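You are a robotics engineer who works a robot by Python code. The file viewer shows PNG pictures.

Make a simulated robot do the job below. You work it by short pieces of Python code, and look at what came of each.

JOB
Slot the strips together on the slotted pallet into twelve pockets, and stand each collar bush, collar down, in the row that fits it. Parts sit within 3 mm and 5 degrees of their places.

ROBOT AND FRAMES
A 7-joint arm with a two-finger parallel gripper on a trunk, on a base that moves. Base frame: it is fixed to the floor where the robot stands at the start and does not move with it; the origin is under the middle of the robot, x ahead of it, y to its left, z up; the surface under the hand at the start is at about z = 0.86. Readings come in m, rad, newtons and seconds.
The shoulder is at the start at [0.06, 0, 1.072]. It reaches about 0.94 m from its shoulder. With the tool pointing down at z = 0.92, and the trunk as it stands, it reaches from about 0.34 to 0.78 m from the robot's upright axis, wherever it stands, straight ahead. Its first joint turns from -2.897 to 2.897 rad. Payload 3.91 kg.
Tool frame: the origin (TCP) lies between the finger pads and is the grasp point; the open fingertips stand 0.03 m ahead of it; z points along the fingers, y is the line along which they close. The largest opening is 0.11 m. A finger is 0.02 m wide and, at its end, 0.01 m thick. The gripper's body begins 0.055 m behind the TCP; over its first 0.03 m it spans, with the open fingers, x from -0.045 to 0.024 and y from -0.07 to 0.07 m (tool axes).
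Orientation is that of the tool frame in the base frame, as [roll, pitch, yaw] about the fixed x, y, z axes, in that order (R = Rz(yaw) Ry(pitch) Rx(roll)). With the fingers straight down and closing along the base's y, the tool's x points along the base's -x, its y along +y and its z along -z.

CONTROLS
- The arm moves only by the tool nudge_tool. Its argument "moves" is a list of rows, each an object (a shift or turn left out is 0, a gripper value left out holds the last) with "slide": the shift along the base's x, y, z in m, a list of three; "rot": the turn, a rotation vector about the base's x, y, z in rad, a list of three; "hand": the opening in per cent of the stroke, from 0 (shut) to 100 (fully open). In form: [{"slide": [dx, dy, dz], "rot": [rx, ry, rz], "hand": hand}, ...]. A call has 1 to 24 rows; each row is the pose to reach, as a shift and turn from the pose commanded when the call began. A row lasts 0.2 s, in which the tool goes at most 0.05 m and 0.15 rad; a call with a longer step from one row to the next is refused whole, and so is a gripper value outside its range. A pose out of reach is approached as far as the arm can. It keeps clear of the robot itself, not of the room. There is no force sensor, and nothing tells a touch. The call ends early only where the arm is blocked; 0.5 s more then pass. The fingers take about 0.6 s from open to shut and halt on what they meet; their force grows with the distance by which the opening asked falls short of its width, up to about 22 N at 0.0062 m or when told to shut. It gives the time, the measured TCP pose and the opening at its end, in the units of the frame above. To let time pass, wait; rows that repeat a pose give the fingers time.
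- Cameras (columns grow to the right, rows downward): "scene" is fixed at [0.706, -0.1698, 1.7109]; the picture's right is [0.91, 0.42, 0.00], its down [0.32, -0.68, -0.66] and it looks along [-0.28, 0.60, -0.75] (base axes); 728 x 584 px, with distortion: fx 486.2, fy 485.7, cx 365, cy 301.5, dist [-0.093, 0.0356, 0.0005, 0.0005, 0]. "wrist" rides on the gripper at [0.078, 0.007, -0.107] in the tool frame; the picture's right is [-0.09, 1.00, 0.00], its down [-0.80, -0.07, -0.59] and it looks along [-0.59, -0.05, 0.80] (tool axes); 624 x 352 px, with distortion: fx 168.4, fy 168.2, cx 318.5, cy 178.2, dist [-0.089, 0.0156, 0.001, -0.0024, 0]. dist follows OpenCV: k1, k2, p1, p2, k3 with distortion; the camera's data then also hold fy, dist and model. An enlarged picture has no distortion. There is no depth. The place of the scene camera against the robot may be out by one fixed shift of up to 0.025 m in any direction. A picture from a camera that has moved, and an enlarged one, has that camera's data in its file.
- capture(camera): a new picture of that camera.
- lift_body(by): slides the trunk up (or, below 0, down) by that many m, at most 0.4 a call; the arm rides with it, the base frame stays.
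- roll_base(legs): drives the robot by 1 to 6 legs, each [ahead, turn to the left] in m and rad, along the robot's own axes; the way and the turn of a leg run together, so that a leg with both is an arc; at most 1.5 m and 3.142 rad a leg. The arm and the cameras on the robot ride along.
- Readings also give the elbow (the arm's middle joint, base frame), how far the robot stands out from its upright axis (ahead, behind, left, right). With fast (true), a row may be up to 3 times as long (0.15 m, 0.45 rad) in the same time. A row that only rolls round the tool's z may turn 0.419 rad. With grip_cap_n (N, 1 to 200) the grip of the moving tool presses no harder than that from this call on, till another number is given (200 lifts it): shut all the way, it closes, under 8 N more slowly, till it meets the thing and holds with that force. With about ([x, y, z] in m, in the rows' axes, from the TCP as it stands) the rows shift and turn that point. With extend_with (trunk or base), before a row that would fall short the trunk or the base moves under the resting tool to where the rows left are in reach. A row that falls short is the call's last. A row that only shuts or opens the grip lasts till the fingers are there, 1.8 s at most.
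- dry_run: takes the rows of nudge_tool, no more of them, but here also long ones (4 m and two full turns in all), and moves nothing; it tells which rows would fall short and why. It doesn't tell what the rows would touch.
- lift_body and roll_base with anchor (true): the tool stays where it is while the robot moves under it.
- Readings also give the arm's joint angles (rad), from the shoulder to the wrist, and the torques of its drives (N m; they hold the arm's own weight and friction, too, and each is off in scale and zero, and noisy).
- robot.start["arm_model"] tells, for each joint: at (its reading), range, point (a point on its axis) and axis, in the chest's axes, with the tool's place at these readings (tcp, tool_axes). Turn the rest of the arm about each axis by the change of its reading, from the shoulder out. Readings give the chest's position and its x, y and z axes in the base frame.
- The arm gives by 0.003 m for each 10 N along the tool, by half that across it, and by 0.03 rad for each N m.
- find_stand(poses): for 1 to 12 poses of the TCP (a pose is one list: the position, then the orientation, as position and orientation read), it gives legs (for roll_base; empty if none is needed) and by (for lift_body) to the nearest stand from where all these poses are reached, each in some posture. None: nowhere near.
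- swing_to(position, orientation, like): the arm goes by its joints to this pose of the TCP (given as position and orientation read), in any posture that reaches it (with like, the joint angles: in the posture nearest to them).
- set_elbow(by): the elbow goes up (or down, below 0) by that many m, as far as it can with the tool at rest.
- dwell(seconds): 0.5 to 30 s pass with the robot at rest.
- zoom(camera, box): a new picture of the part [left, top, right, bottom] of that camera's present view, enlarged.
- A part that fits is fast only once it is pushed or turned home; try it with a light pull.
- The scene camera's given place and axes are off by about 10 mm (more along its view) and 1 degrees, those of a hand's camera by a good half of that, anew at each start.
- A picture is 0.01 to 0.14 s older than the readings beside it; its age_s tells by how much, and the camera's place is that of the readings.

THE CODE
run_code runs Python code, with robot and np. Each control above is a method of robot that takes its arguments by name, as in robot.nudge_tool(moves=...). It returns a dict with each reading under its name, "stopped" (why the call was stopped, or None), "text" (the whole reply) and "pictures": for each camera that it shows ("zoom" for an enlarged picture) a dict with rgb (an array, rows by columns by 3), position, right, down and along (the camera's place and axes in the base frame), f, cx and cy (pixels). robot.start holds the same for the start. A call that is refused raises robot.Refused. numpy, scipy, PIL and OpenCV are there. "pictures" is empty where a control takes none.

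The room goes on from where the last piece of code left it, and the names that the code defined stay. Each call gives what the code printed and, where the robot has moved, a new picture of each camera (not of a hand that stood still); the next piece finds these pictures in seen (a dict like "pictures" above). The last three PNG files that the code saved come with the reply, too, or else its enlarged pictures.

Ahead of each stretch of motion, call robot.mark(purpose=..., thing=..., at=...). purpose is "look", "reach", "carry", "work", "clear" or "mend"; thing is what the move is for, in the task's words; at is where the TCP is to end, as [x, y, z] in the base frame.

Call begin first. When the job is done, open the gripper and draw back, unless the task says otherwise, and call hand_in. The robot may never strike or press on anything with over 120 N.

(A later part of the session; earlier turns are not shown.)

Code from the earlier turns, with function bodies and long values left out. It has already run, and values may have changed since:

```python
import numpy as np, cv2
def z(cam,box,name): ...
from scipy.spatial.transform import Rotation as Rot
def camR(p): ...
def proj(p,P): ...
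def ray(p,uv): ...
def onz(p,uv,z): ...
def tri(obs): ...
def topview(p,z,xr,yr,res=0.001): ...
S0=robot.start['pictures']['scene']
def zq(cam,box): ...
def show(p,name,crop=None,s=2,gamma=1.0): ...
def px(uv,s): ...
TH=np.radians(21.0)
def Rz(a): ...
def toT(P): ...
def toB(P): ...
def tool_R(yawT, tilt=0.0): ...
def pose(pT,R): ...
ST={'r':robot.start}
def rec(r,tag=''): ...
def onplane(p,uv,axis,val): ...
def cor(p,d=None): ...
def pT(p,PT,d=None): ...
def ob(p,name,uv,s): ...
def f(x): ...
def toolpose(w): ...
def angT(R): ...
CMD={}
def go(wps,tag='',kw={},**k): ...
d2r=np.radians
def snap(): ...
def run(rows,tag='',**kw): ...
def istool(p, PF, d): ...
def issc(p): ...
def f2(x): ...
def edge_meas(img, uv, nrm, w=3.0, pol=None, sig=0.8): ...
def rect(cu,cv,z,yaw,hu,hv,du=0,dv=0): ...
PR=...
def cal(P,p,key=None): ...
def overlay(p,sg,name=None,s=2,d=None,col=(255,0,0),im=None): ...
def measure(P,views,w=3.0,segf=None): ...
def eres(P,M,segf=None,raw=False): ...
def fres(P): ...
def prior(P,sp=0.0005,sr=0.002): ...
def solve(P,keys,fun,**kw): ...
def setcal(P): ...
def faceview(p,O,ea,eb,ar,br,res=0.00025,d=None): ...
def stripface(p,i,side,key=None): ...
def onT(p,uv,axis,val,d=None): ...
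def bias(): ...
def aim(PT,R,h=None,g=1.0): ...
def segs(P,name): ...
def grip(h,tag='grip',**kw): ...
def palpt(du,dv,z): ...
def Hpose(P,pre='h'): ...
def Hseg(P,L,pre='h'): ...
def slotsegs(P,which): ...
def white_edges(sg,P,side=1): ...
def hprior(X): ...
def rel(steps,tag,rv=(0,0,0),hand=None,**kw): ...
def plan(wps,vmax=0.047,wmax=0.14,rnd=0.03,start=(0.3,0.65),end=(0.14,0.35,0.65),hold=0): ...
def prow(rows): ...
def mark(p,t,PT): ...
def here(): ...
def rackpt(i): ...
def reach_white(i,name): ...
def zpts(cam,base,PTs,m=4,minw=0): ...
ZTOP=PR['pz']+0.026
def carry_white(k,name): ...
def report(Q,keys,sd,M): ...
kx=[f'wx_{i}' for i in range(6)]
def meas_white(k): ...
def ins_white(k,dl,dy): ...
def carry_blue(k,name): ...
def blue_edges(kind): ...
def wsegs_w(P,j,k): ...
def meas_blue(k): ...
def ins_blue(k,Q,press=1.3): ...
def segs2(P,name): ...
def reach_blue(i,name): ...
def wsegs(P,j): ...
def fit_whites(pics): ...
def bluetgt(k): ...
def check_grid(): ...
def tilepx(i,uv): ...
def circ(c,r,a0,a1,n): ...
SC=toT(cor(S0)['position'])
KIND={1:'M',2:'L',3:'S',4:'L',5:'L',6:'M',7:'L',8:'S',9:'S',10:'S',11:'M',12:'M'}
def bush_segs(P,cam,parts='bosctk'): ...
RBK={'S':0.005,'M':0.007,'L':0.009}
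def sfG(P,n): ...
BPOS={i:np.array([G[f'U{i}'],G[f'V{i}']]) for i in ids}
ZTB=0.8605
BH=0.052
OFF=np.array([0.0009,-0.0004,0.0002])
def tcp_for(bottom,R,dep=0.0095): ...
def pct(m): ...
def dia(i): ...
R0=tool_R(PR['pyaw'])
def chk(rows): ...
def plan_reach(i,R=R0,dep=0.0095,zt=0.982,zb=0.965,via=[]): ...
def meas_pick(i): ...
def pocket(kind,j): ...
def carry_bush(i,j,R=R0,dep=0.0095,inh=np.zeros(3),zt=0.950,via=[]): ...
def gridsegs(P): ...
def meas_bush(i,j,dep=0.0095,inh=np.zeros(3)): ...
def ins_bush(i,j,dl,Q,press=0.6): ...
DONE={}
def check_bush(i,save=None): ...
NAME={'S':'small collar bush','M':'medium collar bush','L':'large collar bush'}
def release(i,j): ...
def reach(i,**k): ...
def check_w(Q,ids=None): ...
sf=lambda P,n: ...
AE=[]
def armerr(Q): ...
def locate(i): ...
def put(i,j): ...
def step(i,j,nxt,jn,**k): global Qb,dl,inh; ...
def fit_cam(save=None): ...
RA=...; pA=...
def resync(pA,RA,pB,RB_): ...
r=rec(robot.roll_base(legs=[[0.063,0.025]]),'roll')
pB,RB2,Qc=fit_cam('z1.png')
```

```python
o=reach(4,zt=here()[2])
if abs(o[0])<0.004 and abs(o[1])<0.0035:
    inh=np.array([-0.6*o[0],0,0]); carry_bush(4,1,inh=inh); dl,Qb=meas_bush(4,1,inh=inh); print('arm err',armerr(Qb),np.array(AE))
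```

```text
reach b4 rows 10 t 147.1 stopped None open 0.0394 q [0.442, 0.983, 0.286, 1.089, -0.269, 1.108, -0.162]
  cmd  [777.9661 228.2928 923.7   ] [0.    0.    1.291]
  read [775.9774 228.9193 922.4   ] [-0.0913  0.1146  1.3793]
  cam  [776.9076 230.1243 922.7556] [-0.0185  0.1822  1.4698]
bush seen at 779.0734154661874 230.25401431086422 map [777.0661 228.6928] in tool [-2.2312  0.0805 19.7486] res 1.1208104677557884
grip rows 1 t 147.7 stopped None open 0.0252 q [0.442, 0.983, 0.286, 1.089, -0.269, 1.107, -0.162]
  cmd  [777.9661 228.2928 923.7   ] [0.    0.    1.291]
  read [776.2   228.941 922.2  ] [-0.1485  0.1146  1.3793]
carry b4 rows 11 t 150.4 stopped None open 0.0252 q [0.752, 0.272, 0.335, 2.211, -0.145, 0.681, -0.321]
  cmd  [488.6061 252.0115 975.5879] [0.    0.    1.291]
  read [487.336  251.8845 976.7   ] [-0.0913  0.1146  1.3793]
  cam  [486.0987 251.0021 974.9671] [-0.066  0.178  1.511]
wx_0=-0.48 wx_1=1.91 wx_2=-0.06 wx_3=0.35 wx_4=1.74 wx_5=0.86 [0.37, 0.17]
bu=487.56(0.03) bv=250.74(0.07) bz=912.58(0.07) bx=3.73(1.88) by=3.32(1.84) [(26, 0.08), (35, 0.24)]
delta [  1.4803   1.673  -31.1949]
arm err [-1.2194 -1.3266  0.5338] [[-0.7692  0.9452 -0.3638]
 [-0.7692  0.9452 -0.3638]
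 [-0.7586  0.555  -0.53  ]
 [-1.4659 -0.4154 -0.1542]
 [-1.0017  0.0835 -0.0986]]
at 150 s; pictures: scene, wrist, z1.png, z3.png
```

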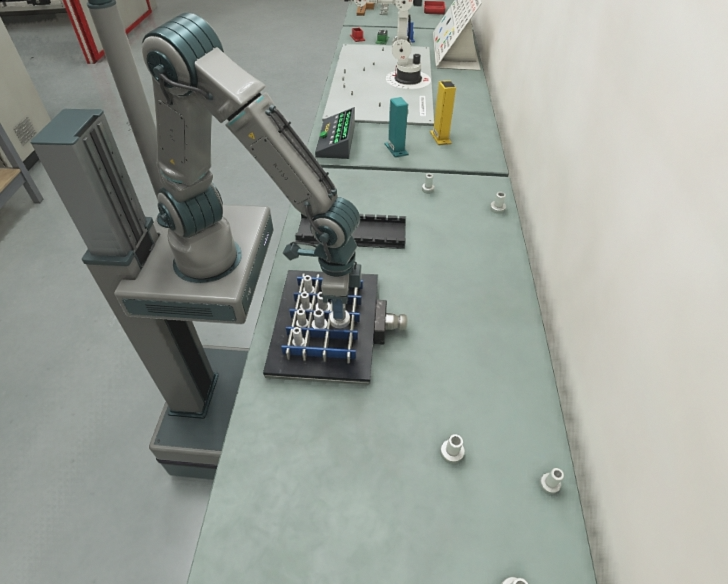

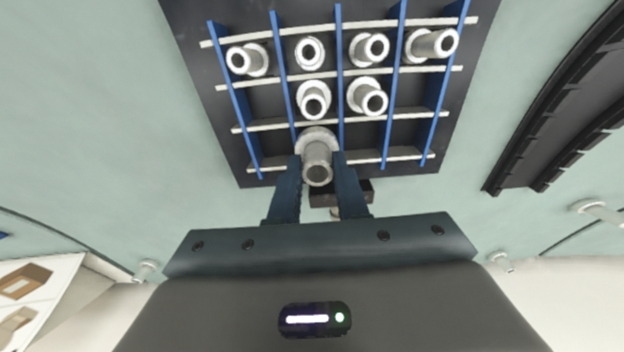

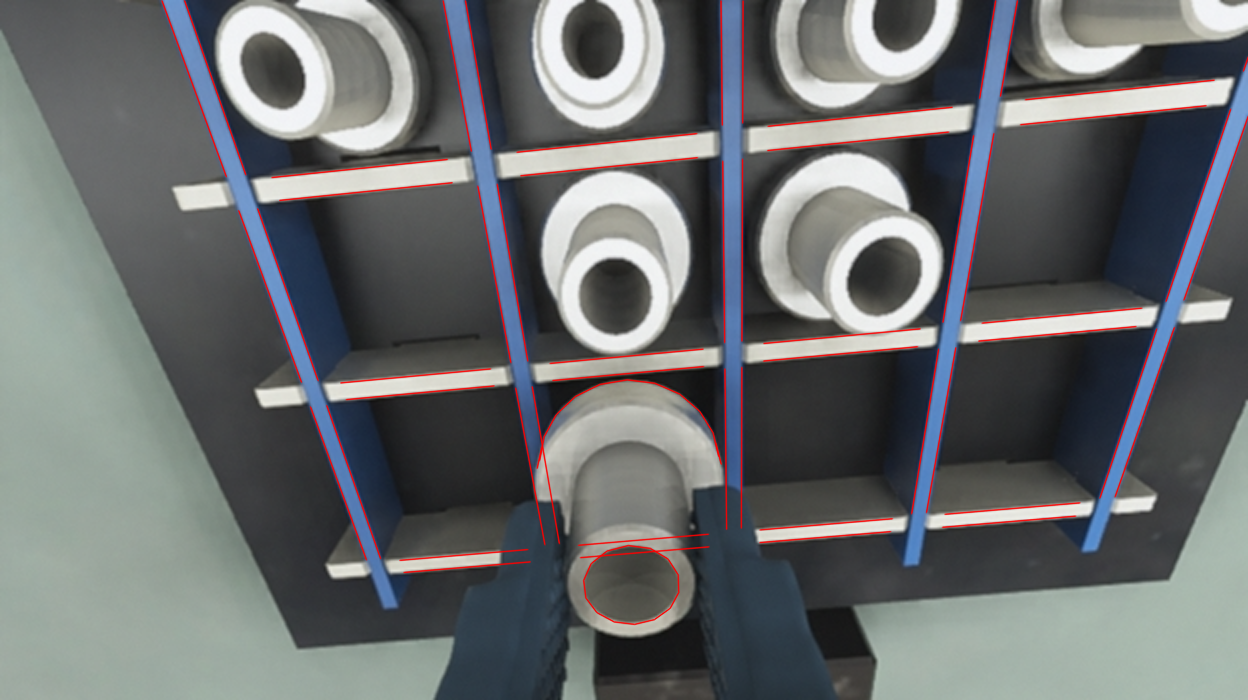

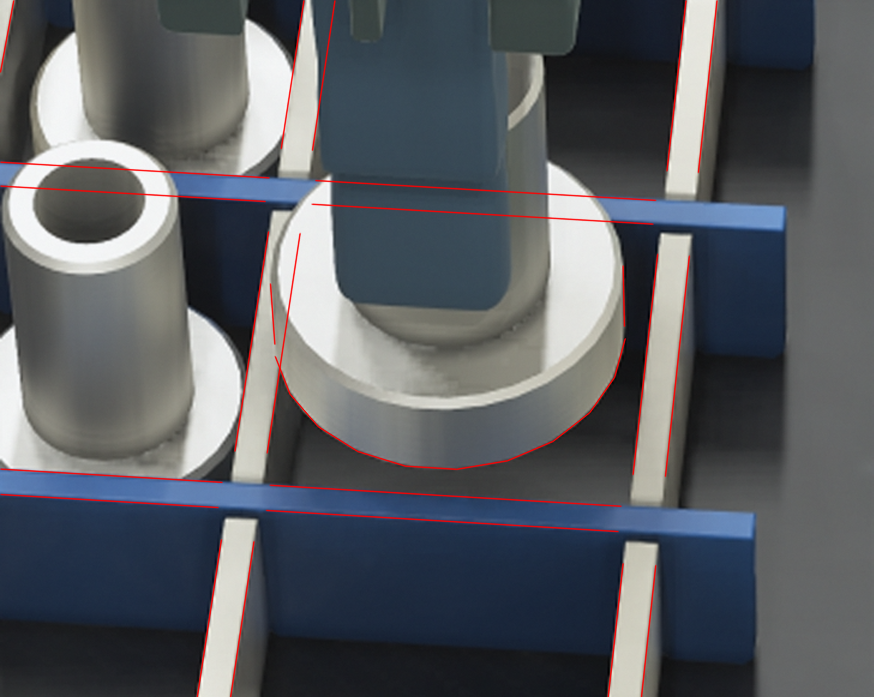

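```python
AEM=np.array([-1.0,0.1])
step(4,1,1,0,zb=0.962)
```

```text
arm err [-1.2194 -1.3266  0.5338] use [  1.3267   0.6743 -31.1949]
ins rows 5 t 151.8 stopped None open 0.0252 q [0.756, 0.342, 0.349, 2.232, -0.209, 0.6, -0.258]
  cmd  [489.9328 252.6858 943.793 ] [0.    0.    1.291]
  read [488.6704 253.4074 945.3   ] [-0.1485  0.1146  1.3793]
slip z,v [0.0306 0.0151] went -31.399999999999984 asked -31.794887014811213 [0.22, -12.23, 1.21, -5.53, 0.02, -0.2, -0.02]
open rows 1 t 152.3 stopped None open 0.0344 q [0.754, 0.346, 0.347, 2.232, -0.211, 0.597, -0.255]
  cmd  [489.9328 252.6858 943.793 ] [0.    0.    1.291]
  read [488.2253 253.364  942.9   ] [-0.1485  0.1146  1.3793]
locate 1 [ 0.0046 -0.1131] 28 0.4491477779894652
reach b1 rows 17 t 156.2 stopped None open 0.0344 q [-0.449, 1.035, 0.401, 1.012, -0.375, 1.162, 0.813]
  cmd  [678.6755 819.6719 923.7   ] [0.    0.    1.291]
  read [675.5356 820.2932 924.7   ] [-0.1485  0.1146  1.3793]
  cam  [676.7225 819.4999 924.7355] [-0.1217  0.2065  1.4094]
bush seen at 677.0558760812106 820.8763472318345 map [677.7755 820.0719] in tool [-0.4454  1.414  21.7311] res 0.6682392747770525
grip rows 1 t 156.7 stopped None open 0.0213 q [-0.45, 1.037, 0.401, 1.011, -0.375, 1.164, 0.813]
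  cmd  [678.6755 819.6719 923.7   ] [0.    0.    1.291]
  read [675.6073 820.4799 924.9   ] [-0.2058  0.1719  1.4939]
carry b1 rows 19 t 160.9 stopped None open 0.0212 q [0.838, 0.237, 0.23, 2.25, -0.094, 0.665, -0.545]
  cmd  [444.8713 200.922  975.5879] [0.    0.    1.291]
  read [443.2148 201.1246 974.8   ] [-0.2058  0.1719  1.5512]
  cam  [443.47   200.6322 975.1256] [-0.0655  0.1347  1.5627]
wx_0=-0.93 wx_1=0.31 wx_2=0.01 wx_3=0.61 wx_4=-0.64 wx_5=0.57 [0.38, 0.21]
bu=444.10(0.04) bv=199.85(0.07) bz=910.18(0.08) bx=7.27(1.82) by=1.06(1.95) [(26, 0.14), (28, 0.17)]
delta [  0.1343   1.4757 -28.7878]
placed 3 S 3 top off [-0.5688  0.2254] 0.19
placed 8 S 2 top off [ 0.7611 -1.3027] 0.24
placed 9 S 1 top off [0.1051 0.1871] 0.19
placed 10 S 0 top off [-0.3861 -0.9176] 0.28
placed 11 M 2 top off [1.2746 0.2131] 0.16
placed 12 M 1 top off [ 0.2167 -0.1488] 0.16
placed 4 L 1 top off [ 0.1931 -0.548 ] 0.13
at 161 s; pictures: scene, wrist, z1.png, z3.png
```

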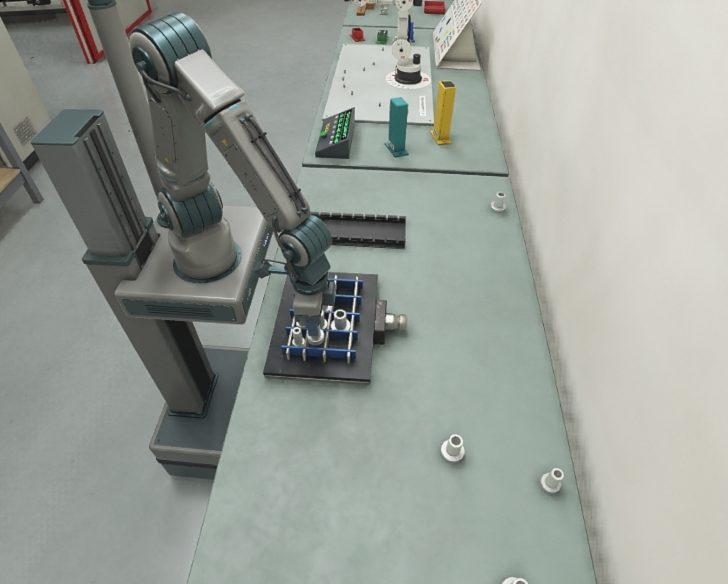

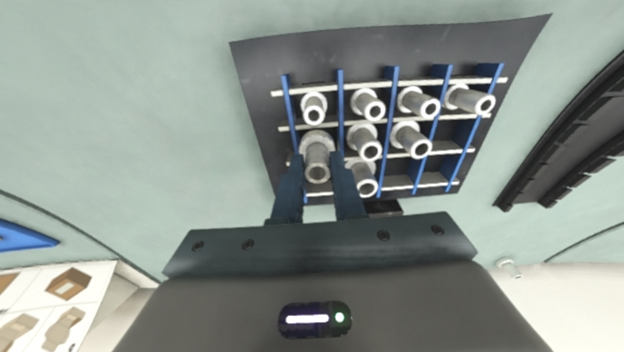

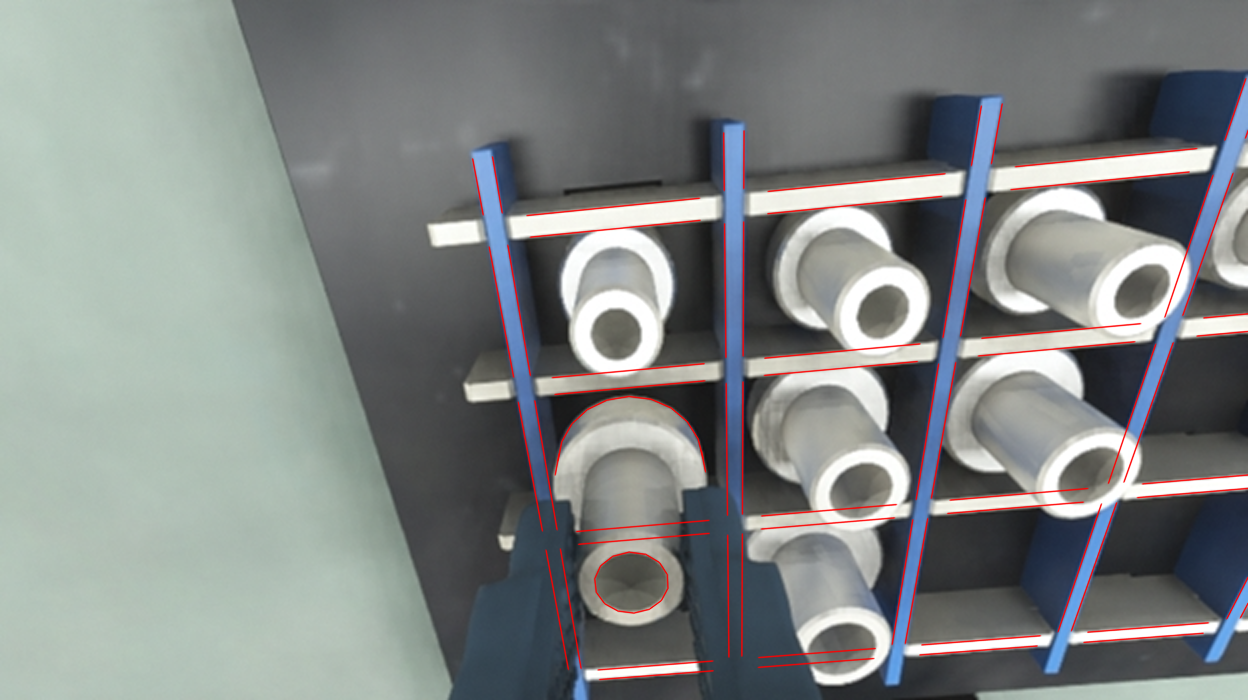

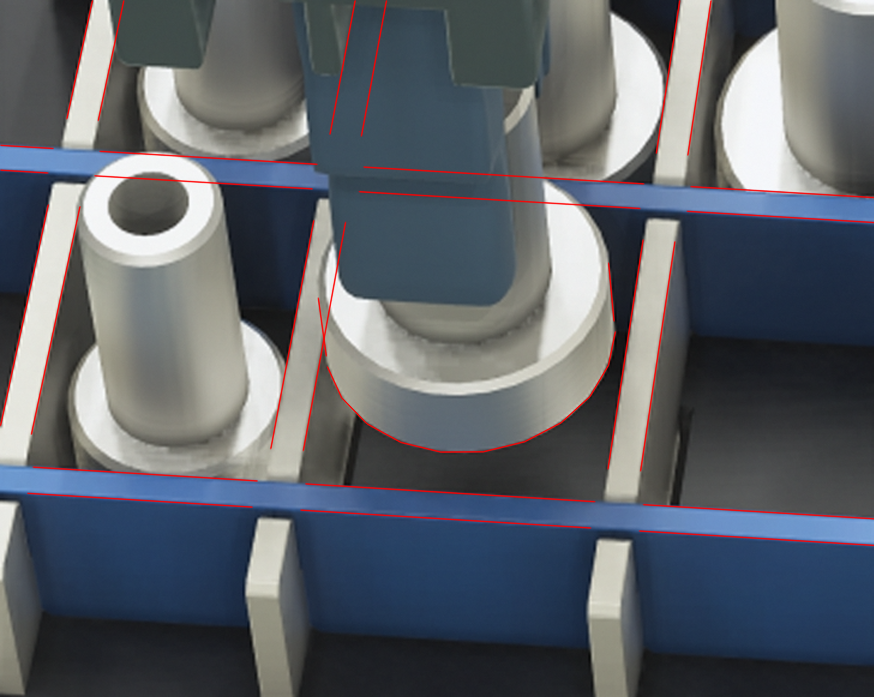

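```python
AEM=np.array([-1.0,-0.7])
def meas_pick(i):
    W=snap()
    P=dict(PR,bu=BPOS[i][0],bv=BPOS[i][1],bz=ZTB,rb=RBK[KIND[i]])
    b=zq('wrist',[225,95,405,205]); cam=toT(cor(b)['position']); sf=lambda P,n:bush_segs(P,cam,'bc')
    try:
        for w in (14,8,4,3):
            M=measure(P,[(b,None,['x'])],w,sf); solve(P,['bu','bv','bz'],lambda X:np.r_[np.concatenate(eres(X,M,sf))*0.3,(X['bz']-ZTB)/0.001])
        res=np.median(np.abs(eres(P,M,sf,raw=True)[0]))
    except Exception as ex: print('no fit',ex); return np.ones(3)
    o=(np.array([P['bu'],P['bv'],P['bz']+BH-0.009])-toT(ST['p']))@(Rz(-TH)@ST['R'])
    print('bush seen at',P['bu']*1000,P['bv']*1000,P['bz']*1000,'map',BPOS[i]*1000,'in tool',o*1000,'res',res)
    overlay(b,sf(P,''),'z1.png',1.5); return o
R2=tool_R(d2r(24.6),d2r(26))
if put(1,0):
    release(1,0)
    if locate(2): o=reach(2,R=R2,dep=0.008,zt=0.985,zb=0.964)
    show(zq('scene',[440,140,530,225]),'z2.png',s=1.2)
```

```text
arm err [-1.4143 -1.3763 -0.332 ] use [ -0.1557   1.0023 -28.7878]
ins rows 5 t 162.3 stopped None open 0.0212 q [0.817, 0.3, 0.215, 2.274, -0.124, 0.579, -0.515]
  cmd  [444.7155 201.9243 946.2001] [0.    0.    1.291]
  read [443.3214 202.7976 946.9   ] [-0.2058  0.2292  1.5512]
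slip z,v [ 0.0047 -0.0017] went -27.900000000000034 asked -29.387790304826034 [-0.18, -12.46, 0.31, -5.0, -0.02, -0.19, 0.1]
open rows 1 t 162.9 stopped None open 0.0303 q [0.817, 0.3, 0.215, 2.276, -0.124, 0.578, -0.515]
  cmd  [444.7155 201.9243 946.2001] [0.    0.    1.291]
  read [443.228  202.8334 946.8   ] [-0.3204  0.1719  1.5512]
locate 2 [-0.0371 -0.0742] 31 0.5635883923625575
reach b2 rows 20 t 167.4 stopped None open 0.0393 q [-0.323, 1.203, 0.274, 0.689, -0.319, 0.826, 0.117]
  cmd  [871.8503 746.3161 923.1253] [ -0.  -26.   24.6]
  read [869.1517 747.899  923.8   ] [ -0.034  -25.7831  24.8133]
  cam  [869.9741 747.0067 922.083 ] [ -0.0005 -25.7506  24.9157]
bush seen at 879.1332639257705 752.5787607483273 858.160132048724 map [879.1212 750.4571] in tool [-0.5061  1.1951 23.4739] res 0.11089031890031331
at 167 s; pictures: scene, wrist, z3.png, z1.png, z2.png
```

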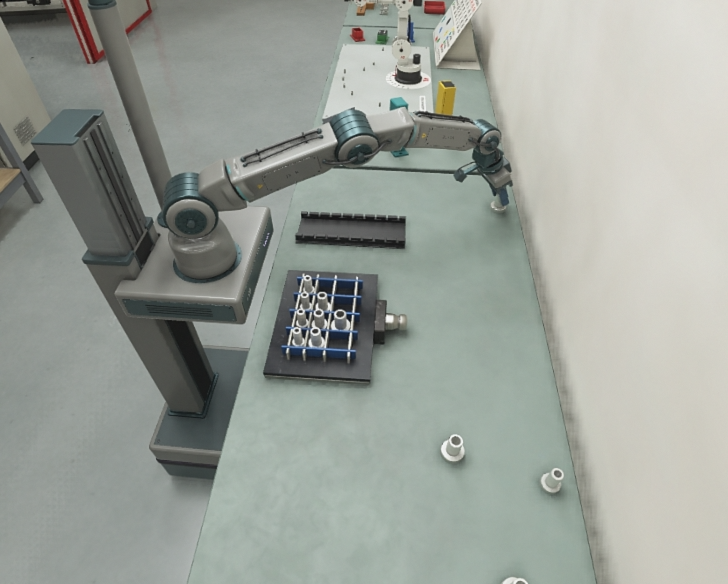

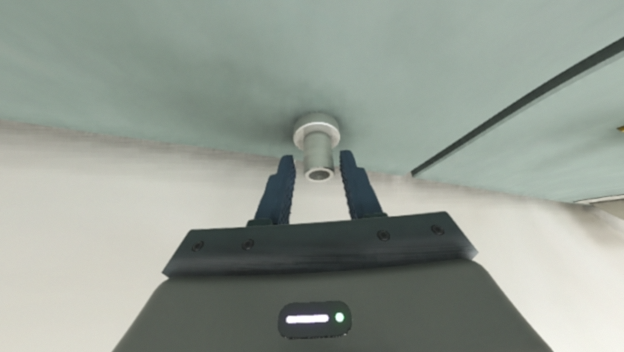

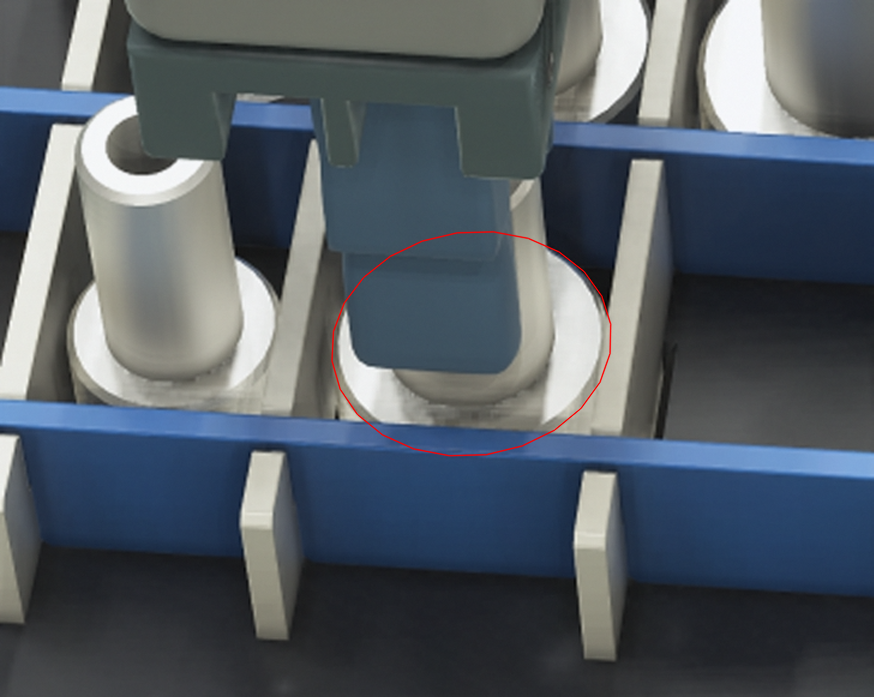

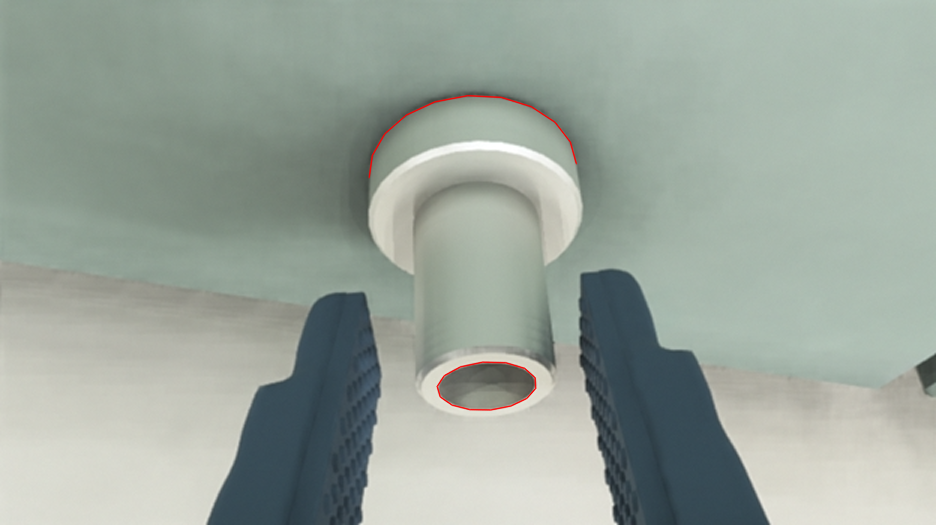

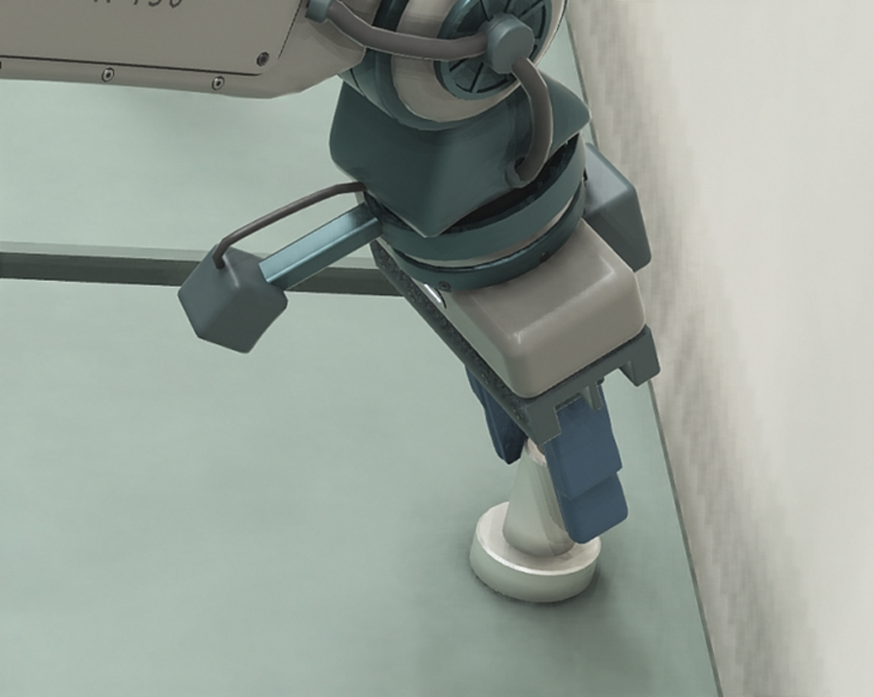

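```python
for i in DONE: _=check_bush(i)
show(zq('scene',[275,262,375,372]),'z2.png',s=1.6)
def meas_bush(i,j,dep=0.0095,inh=np.zeros(3)):
    W=snap(); Q=dict(PR); [Q.__setitem__(a,0.0) for a in kx]; Q['wx_3']=-0.001;Q['wx_0']=-0.0007;Q['wx_4']=0.001
    t=pocket(KIND[i],j); h=t+(here()-(tcp_for(t,CMD['R'],dep)-inh)); h[:2]+=0.4*(toT(ST['p'])-here()+OFF)[:2]
    Q.update(bu=h[0],bv=h[1],bz=h[2],rb=RBK[KIND[i]],bx=0.0,by=0.0)
    a=zq('wrist',[110,0,560,230]); b=zq('wrist',[235,95,395,195]); m=zq('wrist',[190,40,470,200])
    e=zpts('scene',S0,[h+[-0.04,0,0.055],h+[0.04,0,0.055],h+[-0.04,-0.04,-0.015],h+[0.04,-0.04,-0.015]],1)
    def sf(P,n):
        if n=='grid': return gridsegs(P)
        if n=='bw': return bush_segs(P,cam,'bck')
        if n=='bs': return bush_segs(P,SC,'ck')
        return segs2(P,n)
    Vp=[(a,'wx_',['pal']),(m,'wx_',['grid'])]
    for w,V in ((5,Vp[:1]),(4,Vp),(3,Vp),(2,Vp)):
        M=measure(Q,V,w,sf); sd=solve(Q,kx,lambda X:np.concatenate(eres(X,M,sf)+[prior(X,0.001,0.0025)]))
    print(' '.join(f'{k}={Q[k]*1000:.2f}' for k in kx),[round(float(np.median(np.abs(x))),2) for x in eres(Q,M,sf,raw=True)])
    dd=cal(Q,a,'wx_'); cam=toT(cor(a,dd)['position']); kb=['bu','bv','bz','bx','by']
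    for w in (14,8,4,3):
        M=measure(Q,[(b,'wx_',['bw']),(e,None,['bs'])],w,sf); sd=solve(Q,kb,lambda X:np.concatenate([x*0.5 for x in eres(X,M,sf)]+[[X['bx']/0.02,X['by']/0.02,(X['bz']-h[2])/0.001]]))
    print(' '.join(f'{k}={Q[k]*1000:.2f}({sd[k]:.2f})' for k in kb),[(len(x),round(float(np.median(np.abs(x))),2)) for x in eres(Q,M,sf,raw=True)])
    dl=(t-[Q['bu'],Q['bv'],Q['bz']])*1000; print('delta',dl,'arm err',armerr(Q))
    overlay(m,sf(Q,'grid')+sf(Q,'bw'),'z1.png',2,d=dd)
    overlay(e,sf(Q,'bs')+sf(Q,'grid'),'z3.png',1.2)
    return dl,Q
inh=np.array([0.0012,0.0005,-0.0015])
carry_bush(2,0,R=R2,dep=0.008,inh=inh,zt=0.952); dl,Qb=meas_bush(2,0,dep=0.008,inh=inh)
```

```text
placed 3 S 3 top off [-0.6946 -0.0612] 0.07007207960461138
placed 8 S 2 top off [ 0.6365 -1.4806] 0.09708764383300342
placed 9 S 1 top off [-0.0436  0.092 ] 0.0922202672645314
placed 10 S 0 top off [-0.5337 -0.8957] 0.13428610709991884
placed 11 M 2 top off [1.0691 0.0455] 0.09588187902348311
placed 12 M 1 top off [ 0.0164 -0.2585] 0.08762401390473518
placed 4 L 1 top off [-0.0919 -0.665 ] 0.22190850465633388
placed 1 M 0 top off [-0.0095 -0.1908] 0.08366557326006216
grip rows 1 t 167.9 stopped None open 0.0254 q [-0.325, 1.203, 0.274, 0.689, -0.321, 0.826, 0.117]
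  cmd  [871.8503 746.3161 923.1253] [ -0.  -26.   24.6]
  read [869.1659 748.2149 923.9   ] [ -0.034  -25.7831  24.8133]
carry b2 rows 19 t 172.1 stopped None open 0.0254 q [1.674, 0.44, 1.019, 2.292, 0.096, 0.415, -1.234]
  cmd  [481.8192 197.7705 976.5132] [ -0.  -26.   24.6]
  read [481.3192 197.4234 976.2   ] [ -0.034  -25.8977  24.6987]
  cam  [480.592  198.1629 974.6251] [ -0.0038 -25.9186  24.7436]
wx_0=-2.05 wx_1=1.04 wx_2=-1.55 wx_3=-0.57 wx_4=1.09 wx_5=-0.86 [0.5, 0.29]
bu=489.80(0.04) bv=200.48(0.06) bz=912.38(0.07) bx=3.38(1.90) by=5.19(3.02) [(29, 0.16), (36, 0.24)]
delta [  0.4934   1.9299 -30.9899] arm err [-1.4127 -1.7074 -0.2746]
at 172 s; pictures: scene, wrist, z2.png, z1.png, z3.png
```

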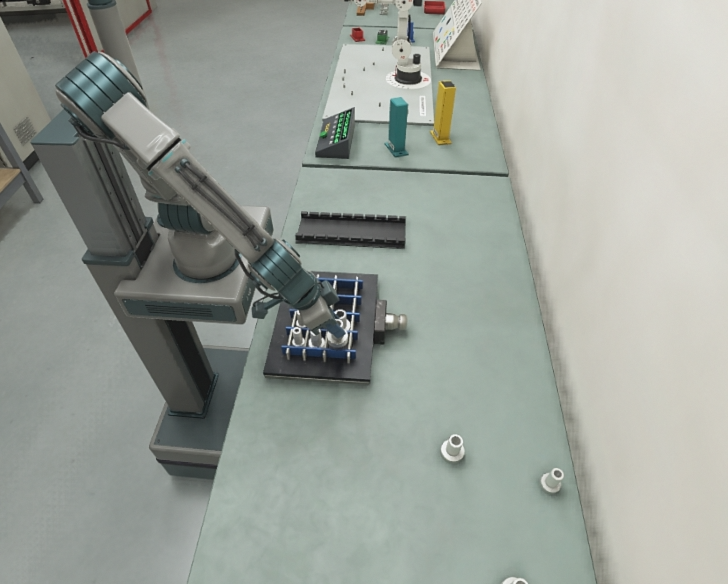

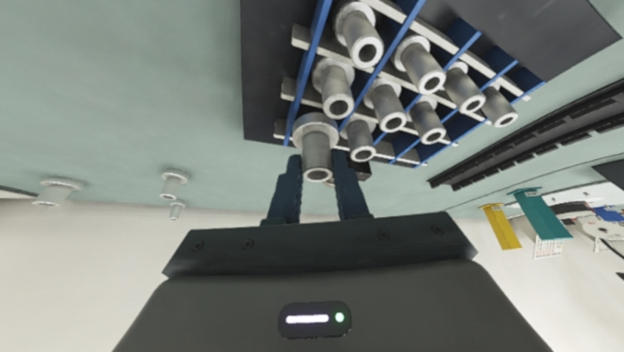

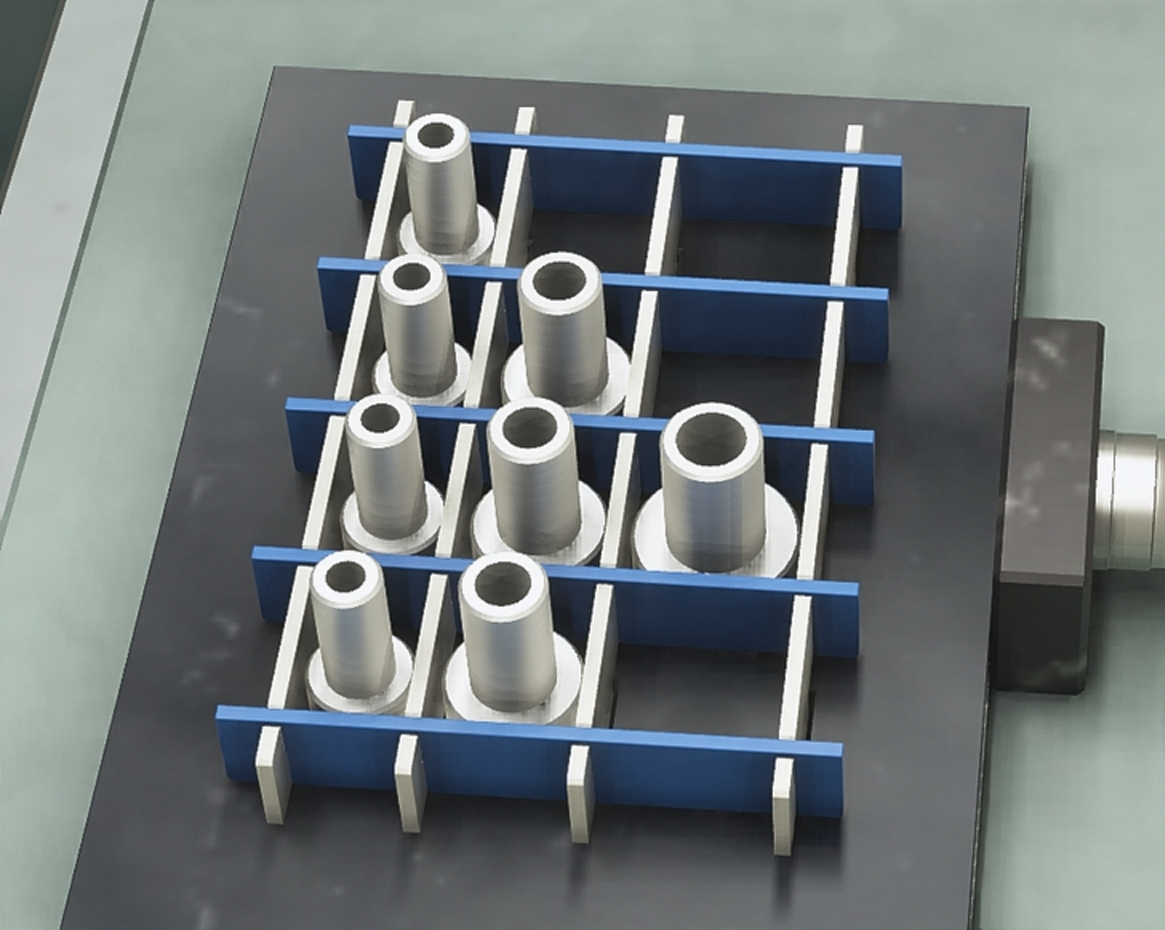

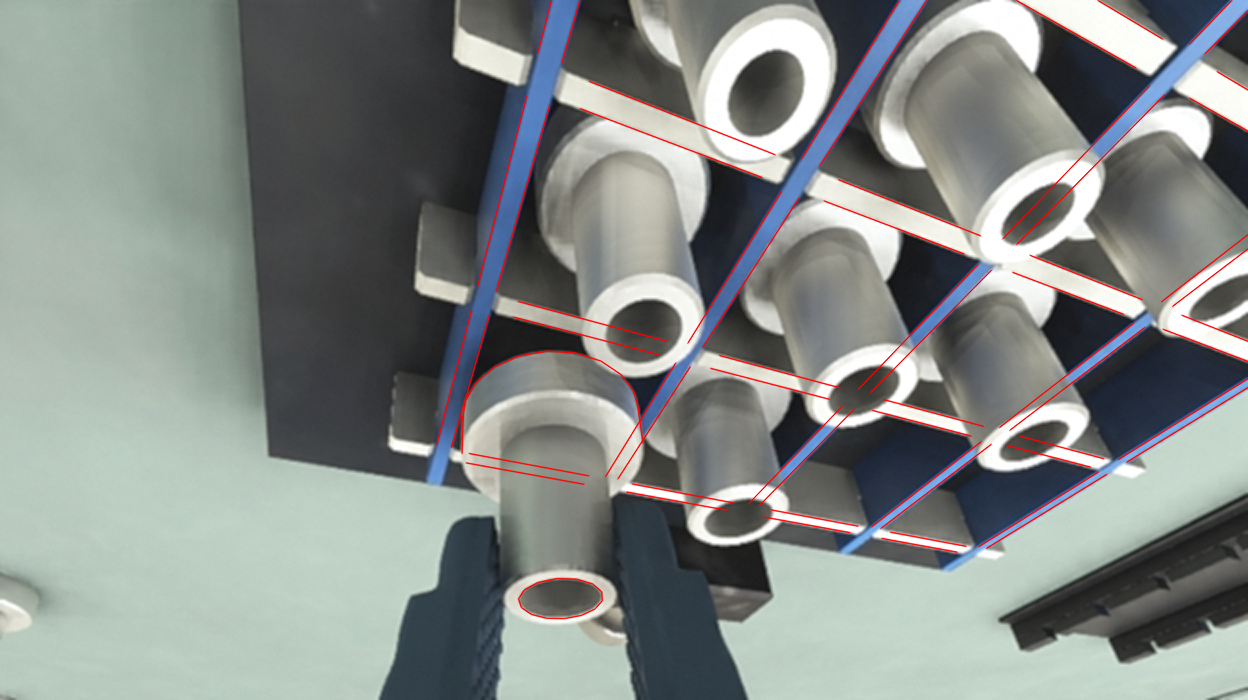

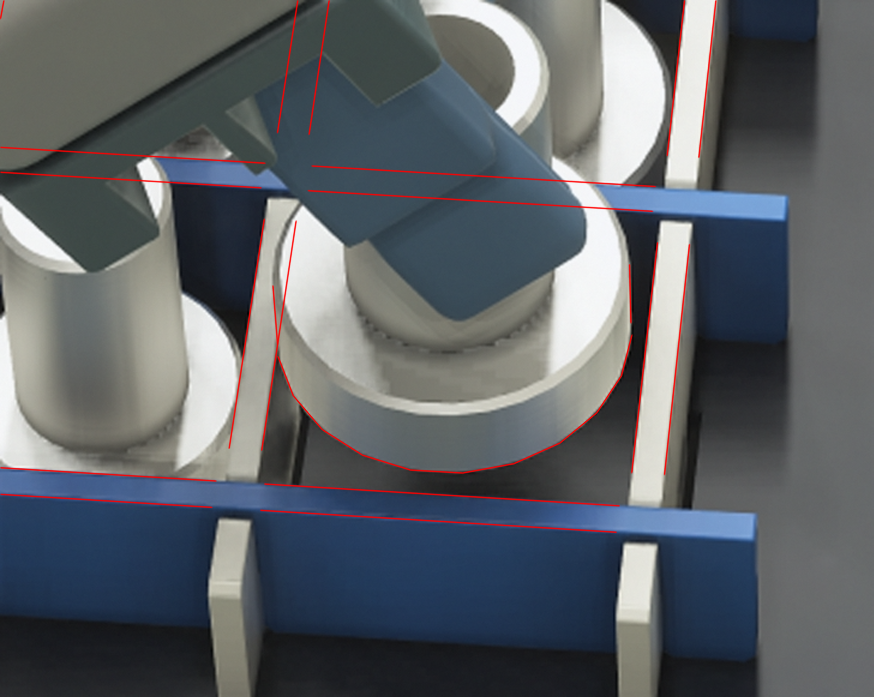

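```python
AEM=np.array([-1.2,-1.1])
R6=tool_R(d2r(-7),d2r(15))
if put(2,0):
    release(2,0)
    c=here(); g=[0.51,0.235,1.01]; mark('clear',NAME['L'],g)
    rows=plan([([c[0],c[1],0.995],CMD['R']),(g,R6,pct(dia(6)+0.014))],rnd=0.015,start=(0.35,0.55),end=(0.25,0.6)); chk(rows); run(rows,'up')
    pA,RA,Qc=fit_cam('z1.png'); check_w(Qc); print(toT(ST['r']['chest position']),ST['r']['chest axes'],ST['r']['stands out'])
```

```text
arm err [-1.4127 -1.7074 -0.2746] use [  0.3445   1.5047 -30.9899]
ins rows 5 t 173.5 stopped None open 0.0254 q [1.592, 0.504, 0.932, 2.318, 0.049, 0.321, -1.22]
  cmd  [482.1637 199.2753 944.9232] [ -0.  -26.   24.6]
  read [482.2444 198.9963 945.3   ] [ -0.0913 -25.8977  24.6987]
slip z,v [0.0257 0.0128] went -30.899999999999928 asked -31.58993077910084 [0.43, -10.11, 3.52, -4.41, 0.18, -0.3, -0.03]
open rows 1 t 174.1 stopped None open 0.0343 q [1.592, 0.508, 0.932, 2.32, 0.049, 0.316, -1.222]
  cmd  [482.1637 199.2753 944.9232] [ -0.  -26.   24.6]
  read [480.1038 200.6749 943.3   ] [ -0.0913 -25.955   24.9279]
up rows 8 t 176.2 stopped None open 0.0343 q [1.131, 0.19, 0.668, 2.253, -0.07, 0.494, -0.288]
  cmd  [ 510.  235. 1010.] [  0. -15.  -7.]
  read [ 508.4687  236.0601 1011.    ] [ -0.0913 -14.7823  -6.9859]
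  cam  [ 510.3272  233.9751 1010.6844] [ -0.2742 -14.7738  -6.7527]
wx_0=-0.33 wx_1=-0.98 wx_2=-0.74 wx_3=0.06 wx_4=2.18 wx_5=1.96 [0.24, 0.17]
  fit  [ 509.1468  234.1644 1010.3844] [ -0.103  -14.7852  -6.7696]
placed 11 M 2 top off [1.1507 0.1811] 0.31
placed 12 M 1 top off [ 0.1677 -0.2405] 0.42
placed 4 L 1 top off [ 0.0958 -0.5375] 0.44
placed 1 M 0 top off [ 0.2029 -0.2773] 0.37
placed 2 L 0 top off [-0.049   0.3724] 0.33
[0.083  0.4104 1.0729] [[0.9268, 0.3756, -0.0001], [-0.3756, 0.9268, 0.0001], [0.0001, 0.0, 1.0]] [0.454, 0.25, 0.276, 0.258]
at 176 s; pictures: scene, wrist, z3.png, z1.png
```

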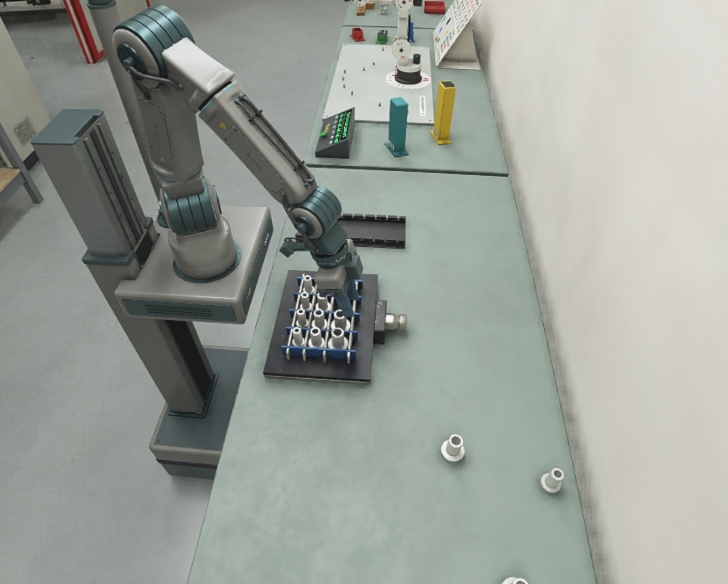

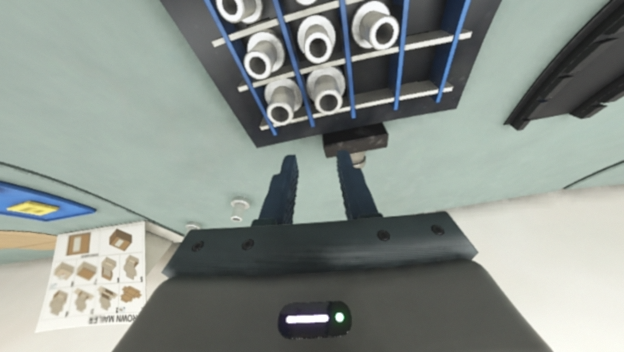

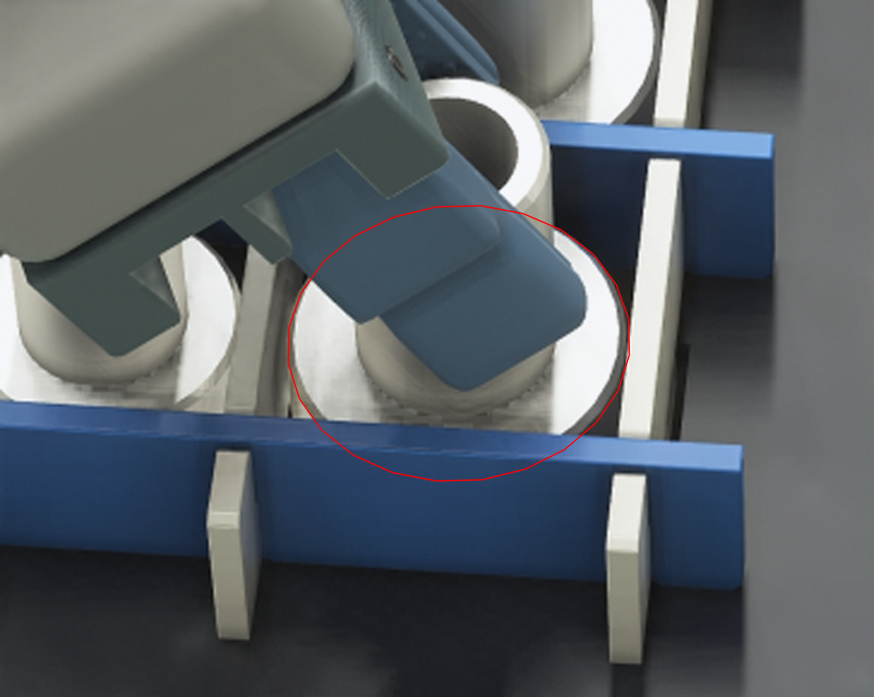

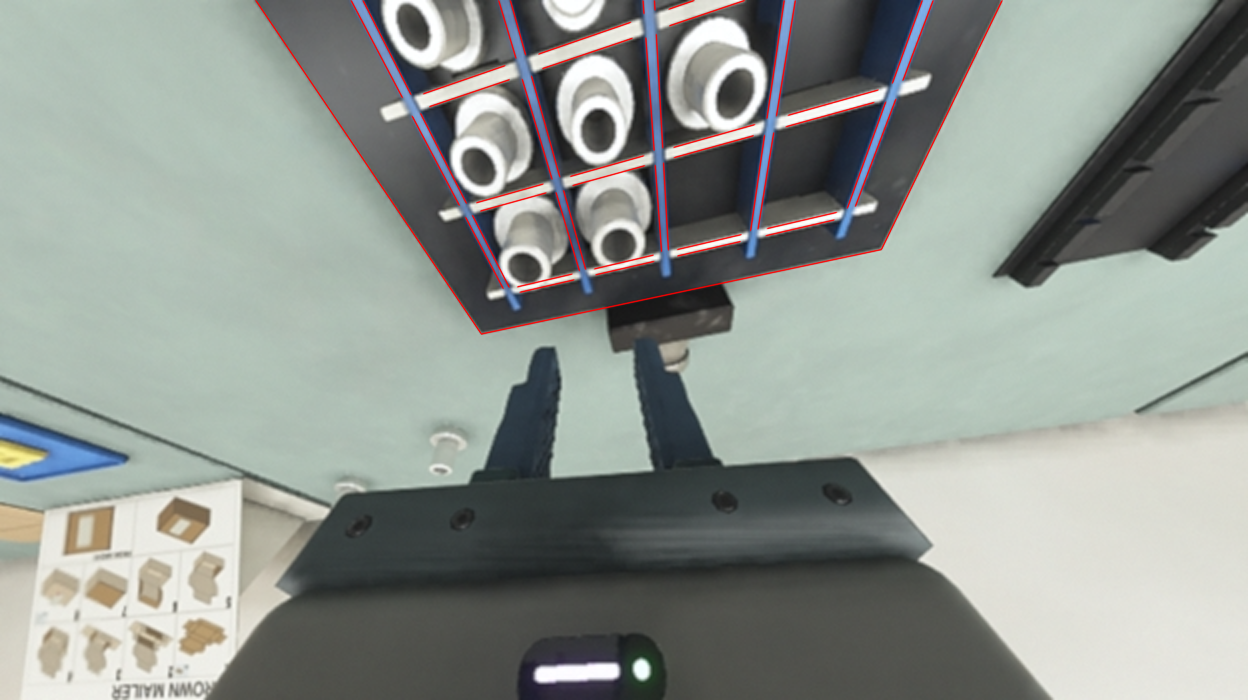

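```python
mark('reach',NAME['M'],tcp_for(np.r_[BPOS[6],ZTB],R6,0.0085))
r=rec(robot.roll_base(legs=[[-0.157,1.55],[-0.345,0.0]]),'back')
cp=toT(r['chest position']); ax=r['chest axes'][0]; hd=np.arctan2(ax[1],ax[0])-TH; print(cp,np.degrees(hd),r['robot x, y, heading'])
```

```text
back t 182.2 stopped None pT [ 167.7141  385.2873 1009.4   ] rotT [ -0.0913 -14.7823  81.8799] open 0.0343
[-0.0178 -0.0362  1.0738] 89.72570369560528 [-0.0053, -0.0419, 1.929]
at 182 s; pictures: scene, wrist
```

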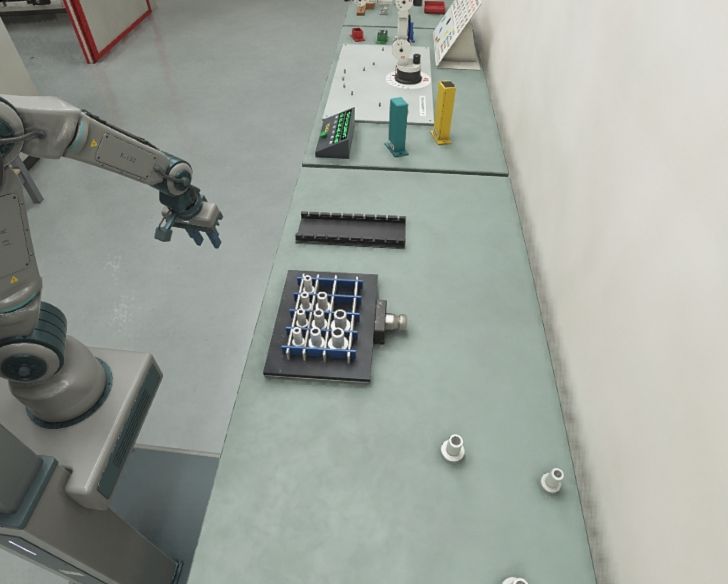

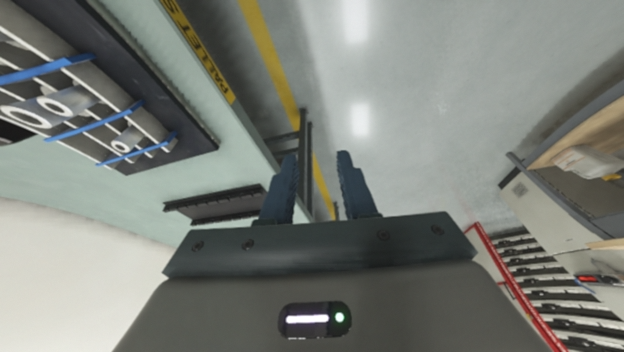

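```python
r=rec(robot.roll_base(legs=[[0.166,-1.545]]),'in')
cp=toT(r['chest position']); ax=r['chest axes'][0]; hd=np.arctan2(ax[1],ax[0])-TH; print(cp,np.degrees(hd))
pB,RB2,Qc=fit_cam('z1.png'); resync(pA,RA,pB,RB2)
print([locate(i) for i in (6,5)])
W=ST['w']; b=zpts('wrist',W,[np.r_[BPOS[7],ZTB]+d for d in ([-0.04,-0.04,0],[0.04,0.04,0.06],[0.04,-0.04,0.06],[-0.04,0.04,0])],4)
P=dict(PR,bu=BPOS[7][0],bv=BPOS[7][1],bz=0.859,rb=0.009); overlay(b,bush_segs(P,toT(cor(b)['position'])),'z3.png',1.5)
```

```text
in t 186.4 stopped None pT [ 514.2541 -101.8575 1010.7   ] rotT [ -0.1485 -14.7823  -6.5848] open 0.0343
[0.0876 0.0718 1.0729] 1.3153116831954
  cam  [ 515.0914 -103.1811 1008.5958] [ -0.0629 -14.7946  -6.5521]
wx_0=3.64 wx_1=-1.07 wx_2=0.53 wx_3=-2.30 wx_4=-0.72 wx_5=-1.31 [0.21, 0.13]
  fit  [ 515.7222  -99.6612 1007.7364] [ -0.1614 -14.9193  -6.5158]
cmd now [ 516.5719  -98.8221 1007.352 ] [  0.     -15.      -6.7612]
locate 6 [0.0136 0.0548] 34 0.45415261896642956
locate 5 [-0.058  -0.0455] 47 0.4655285626945168
[np.True_, np.True_]
at 186 s; pictures: scene, wrist, z1.png, z3.png
```

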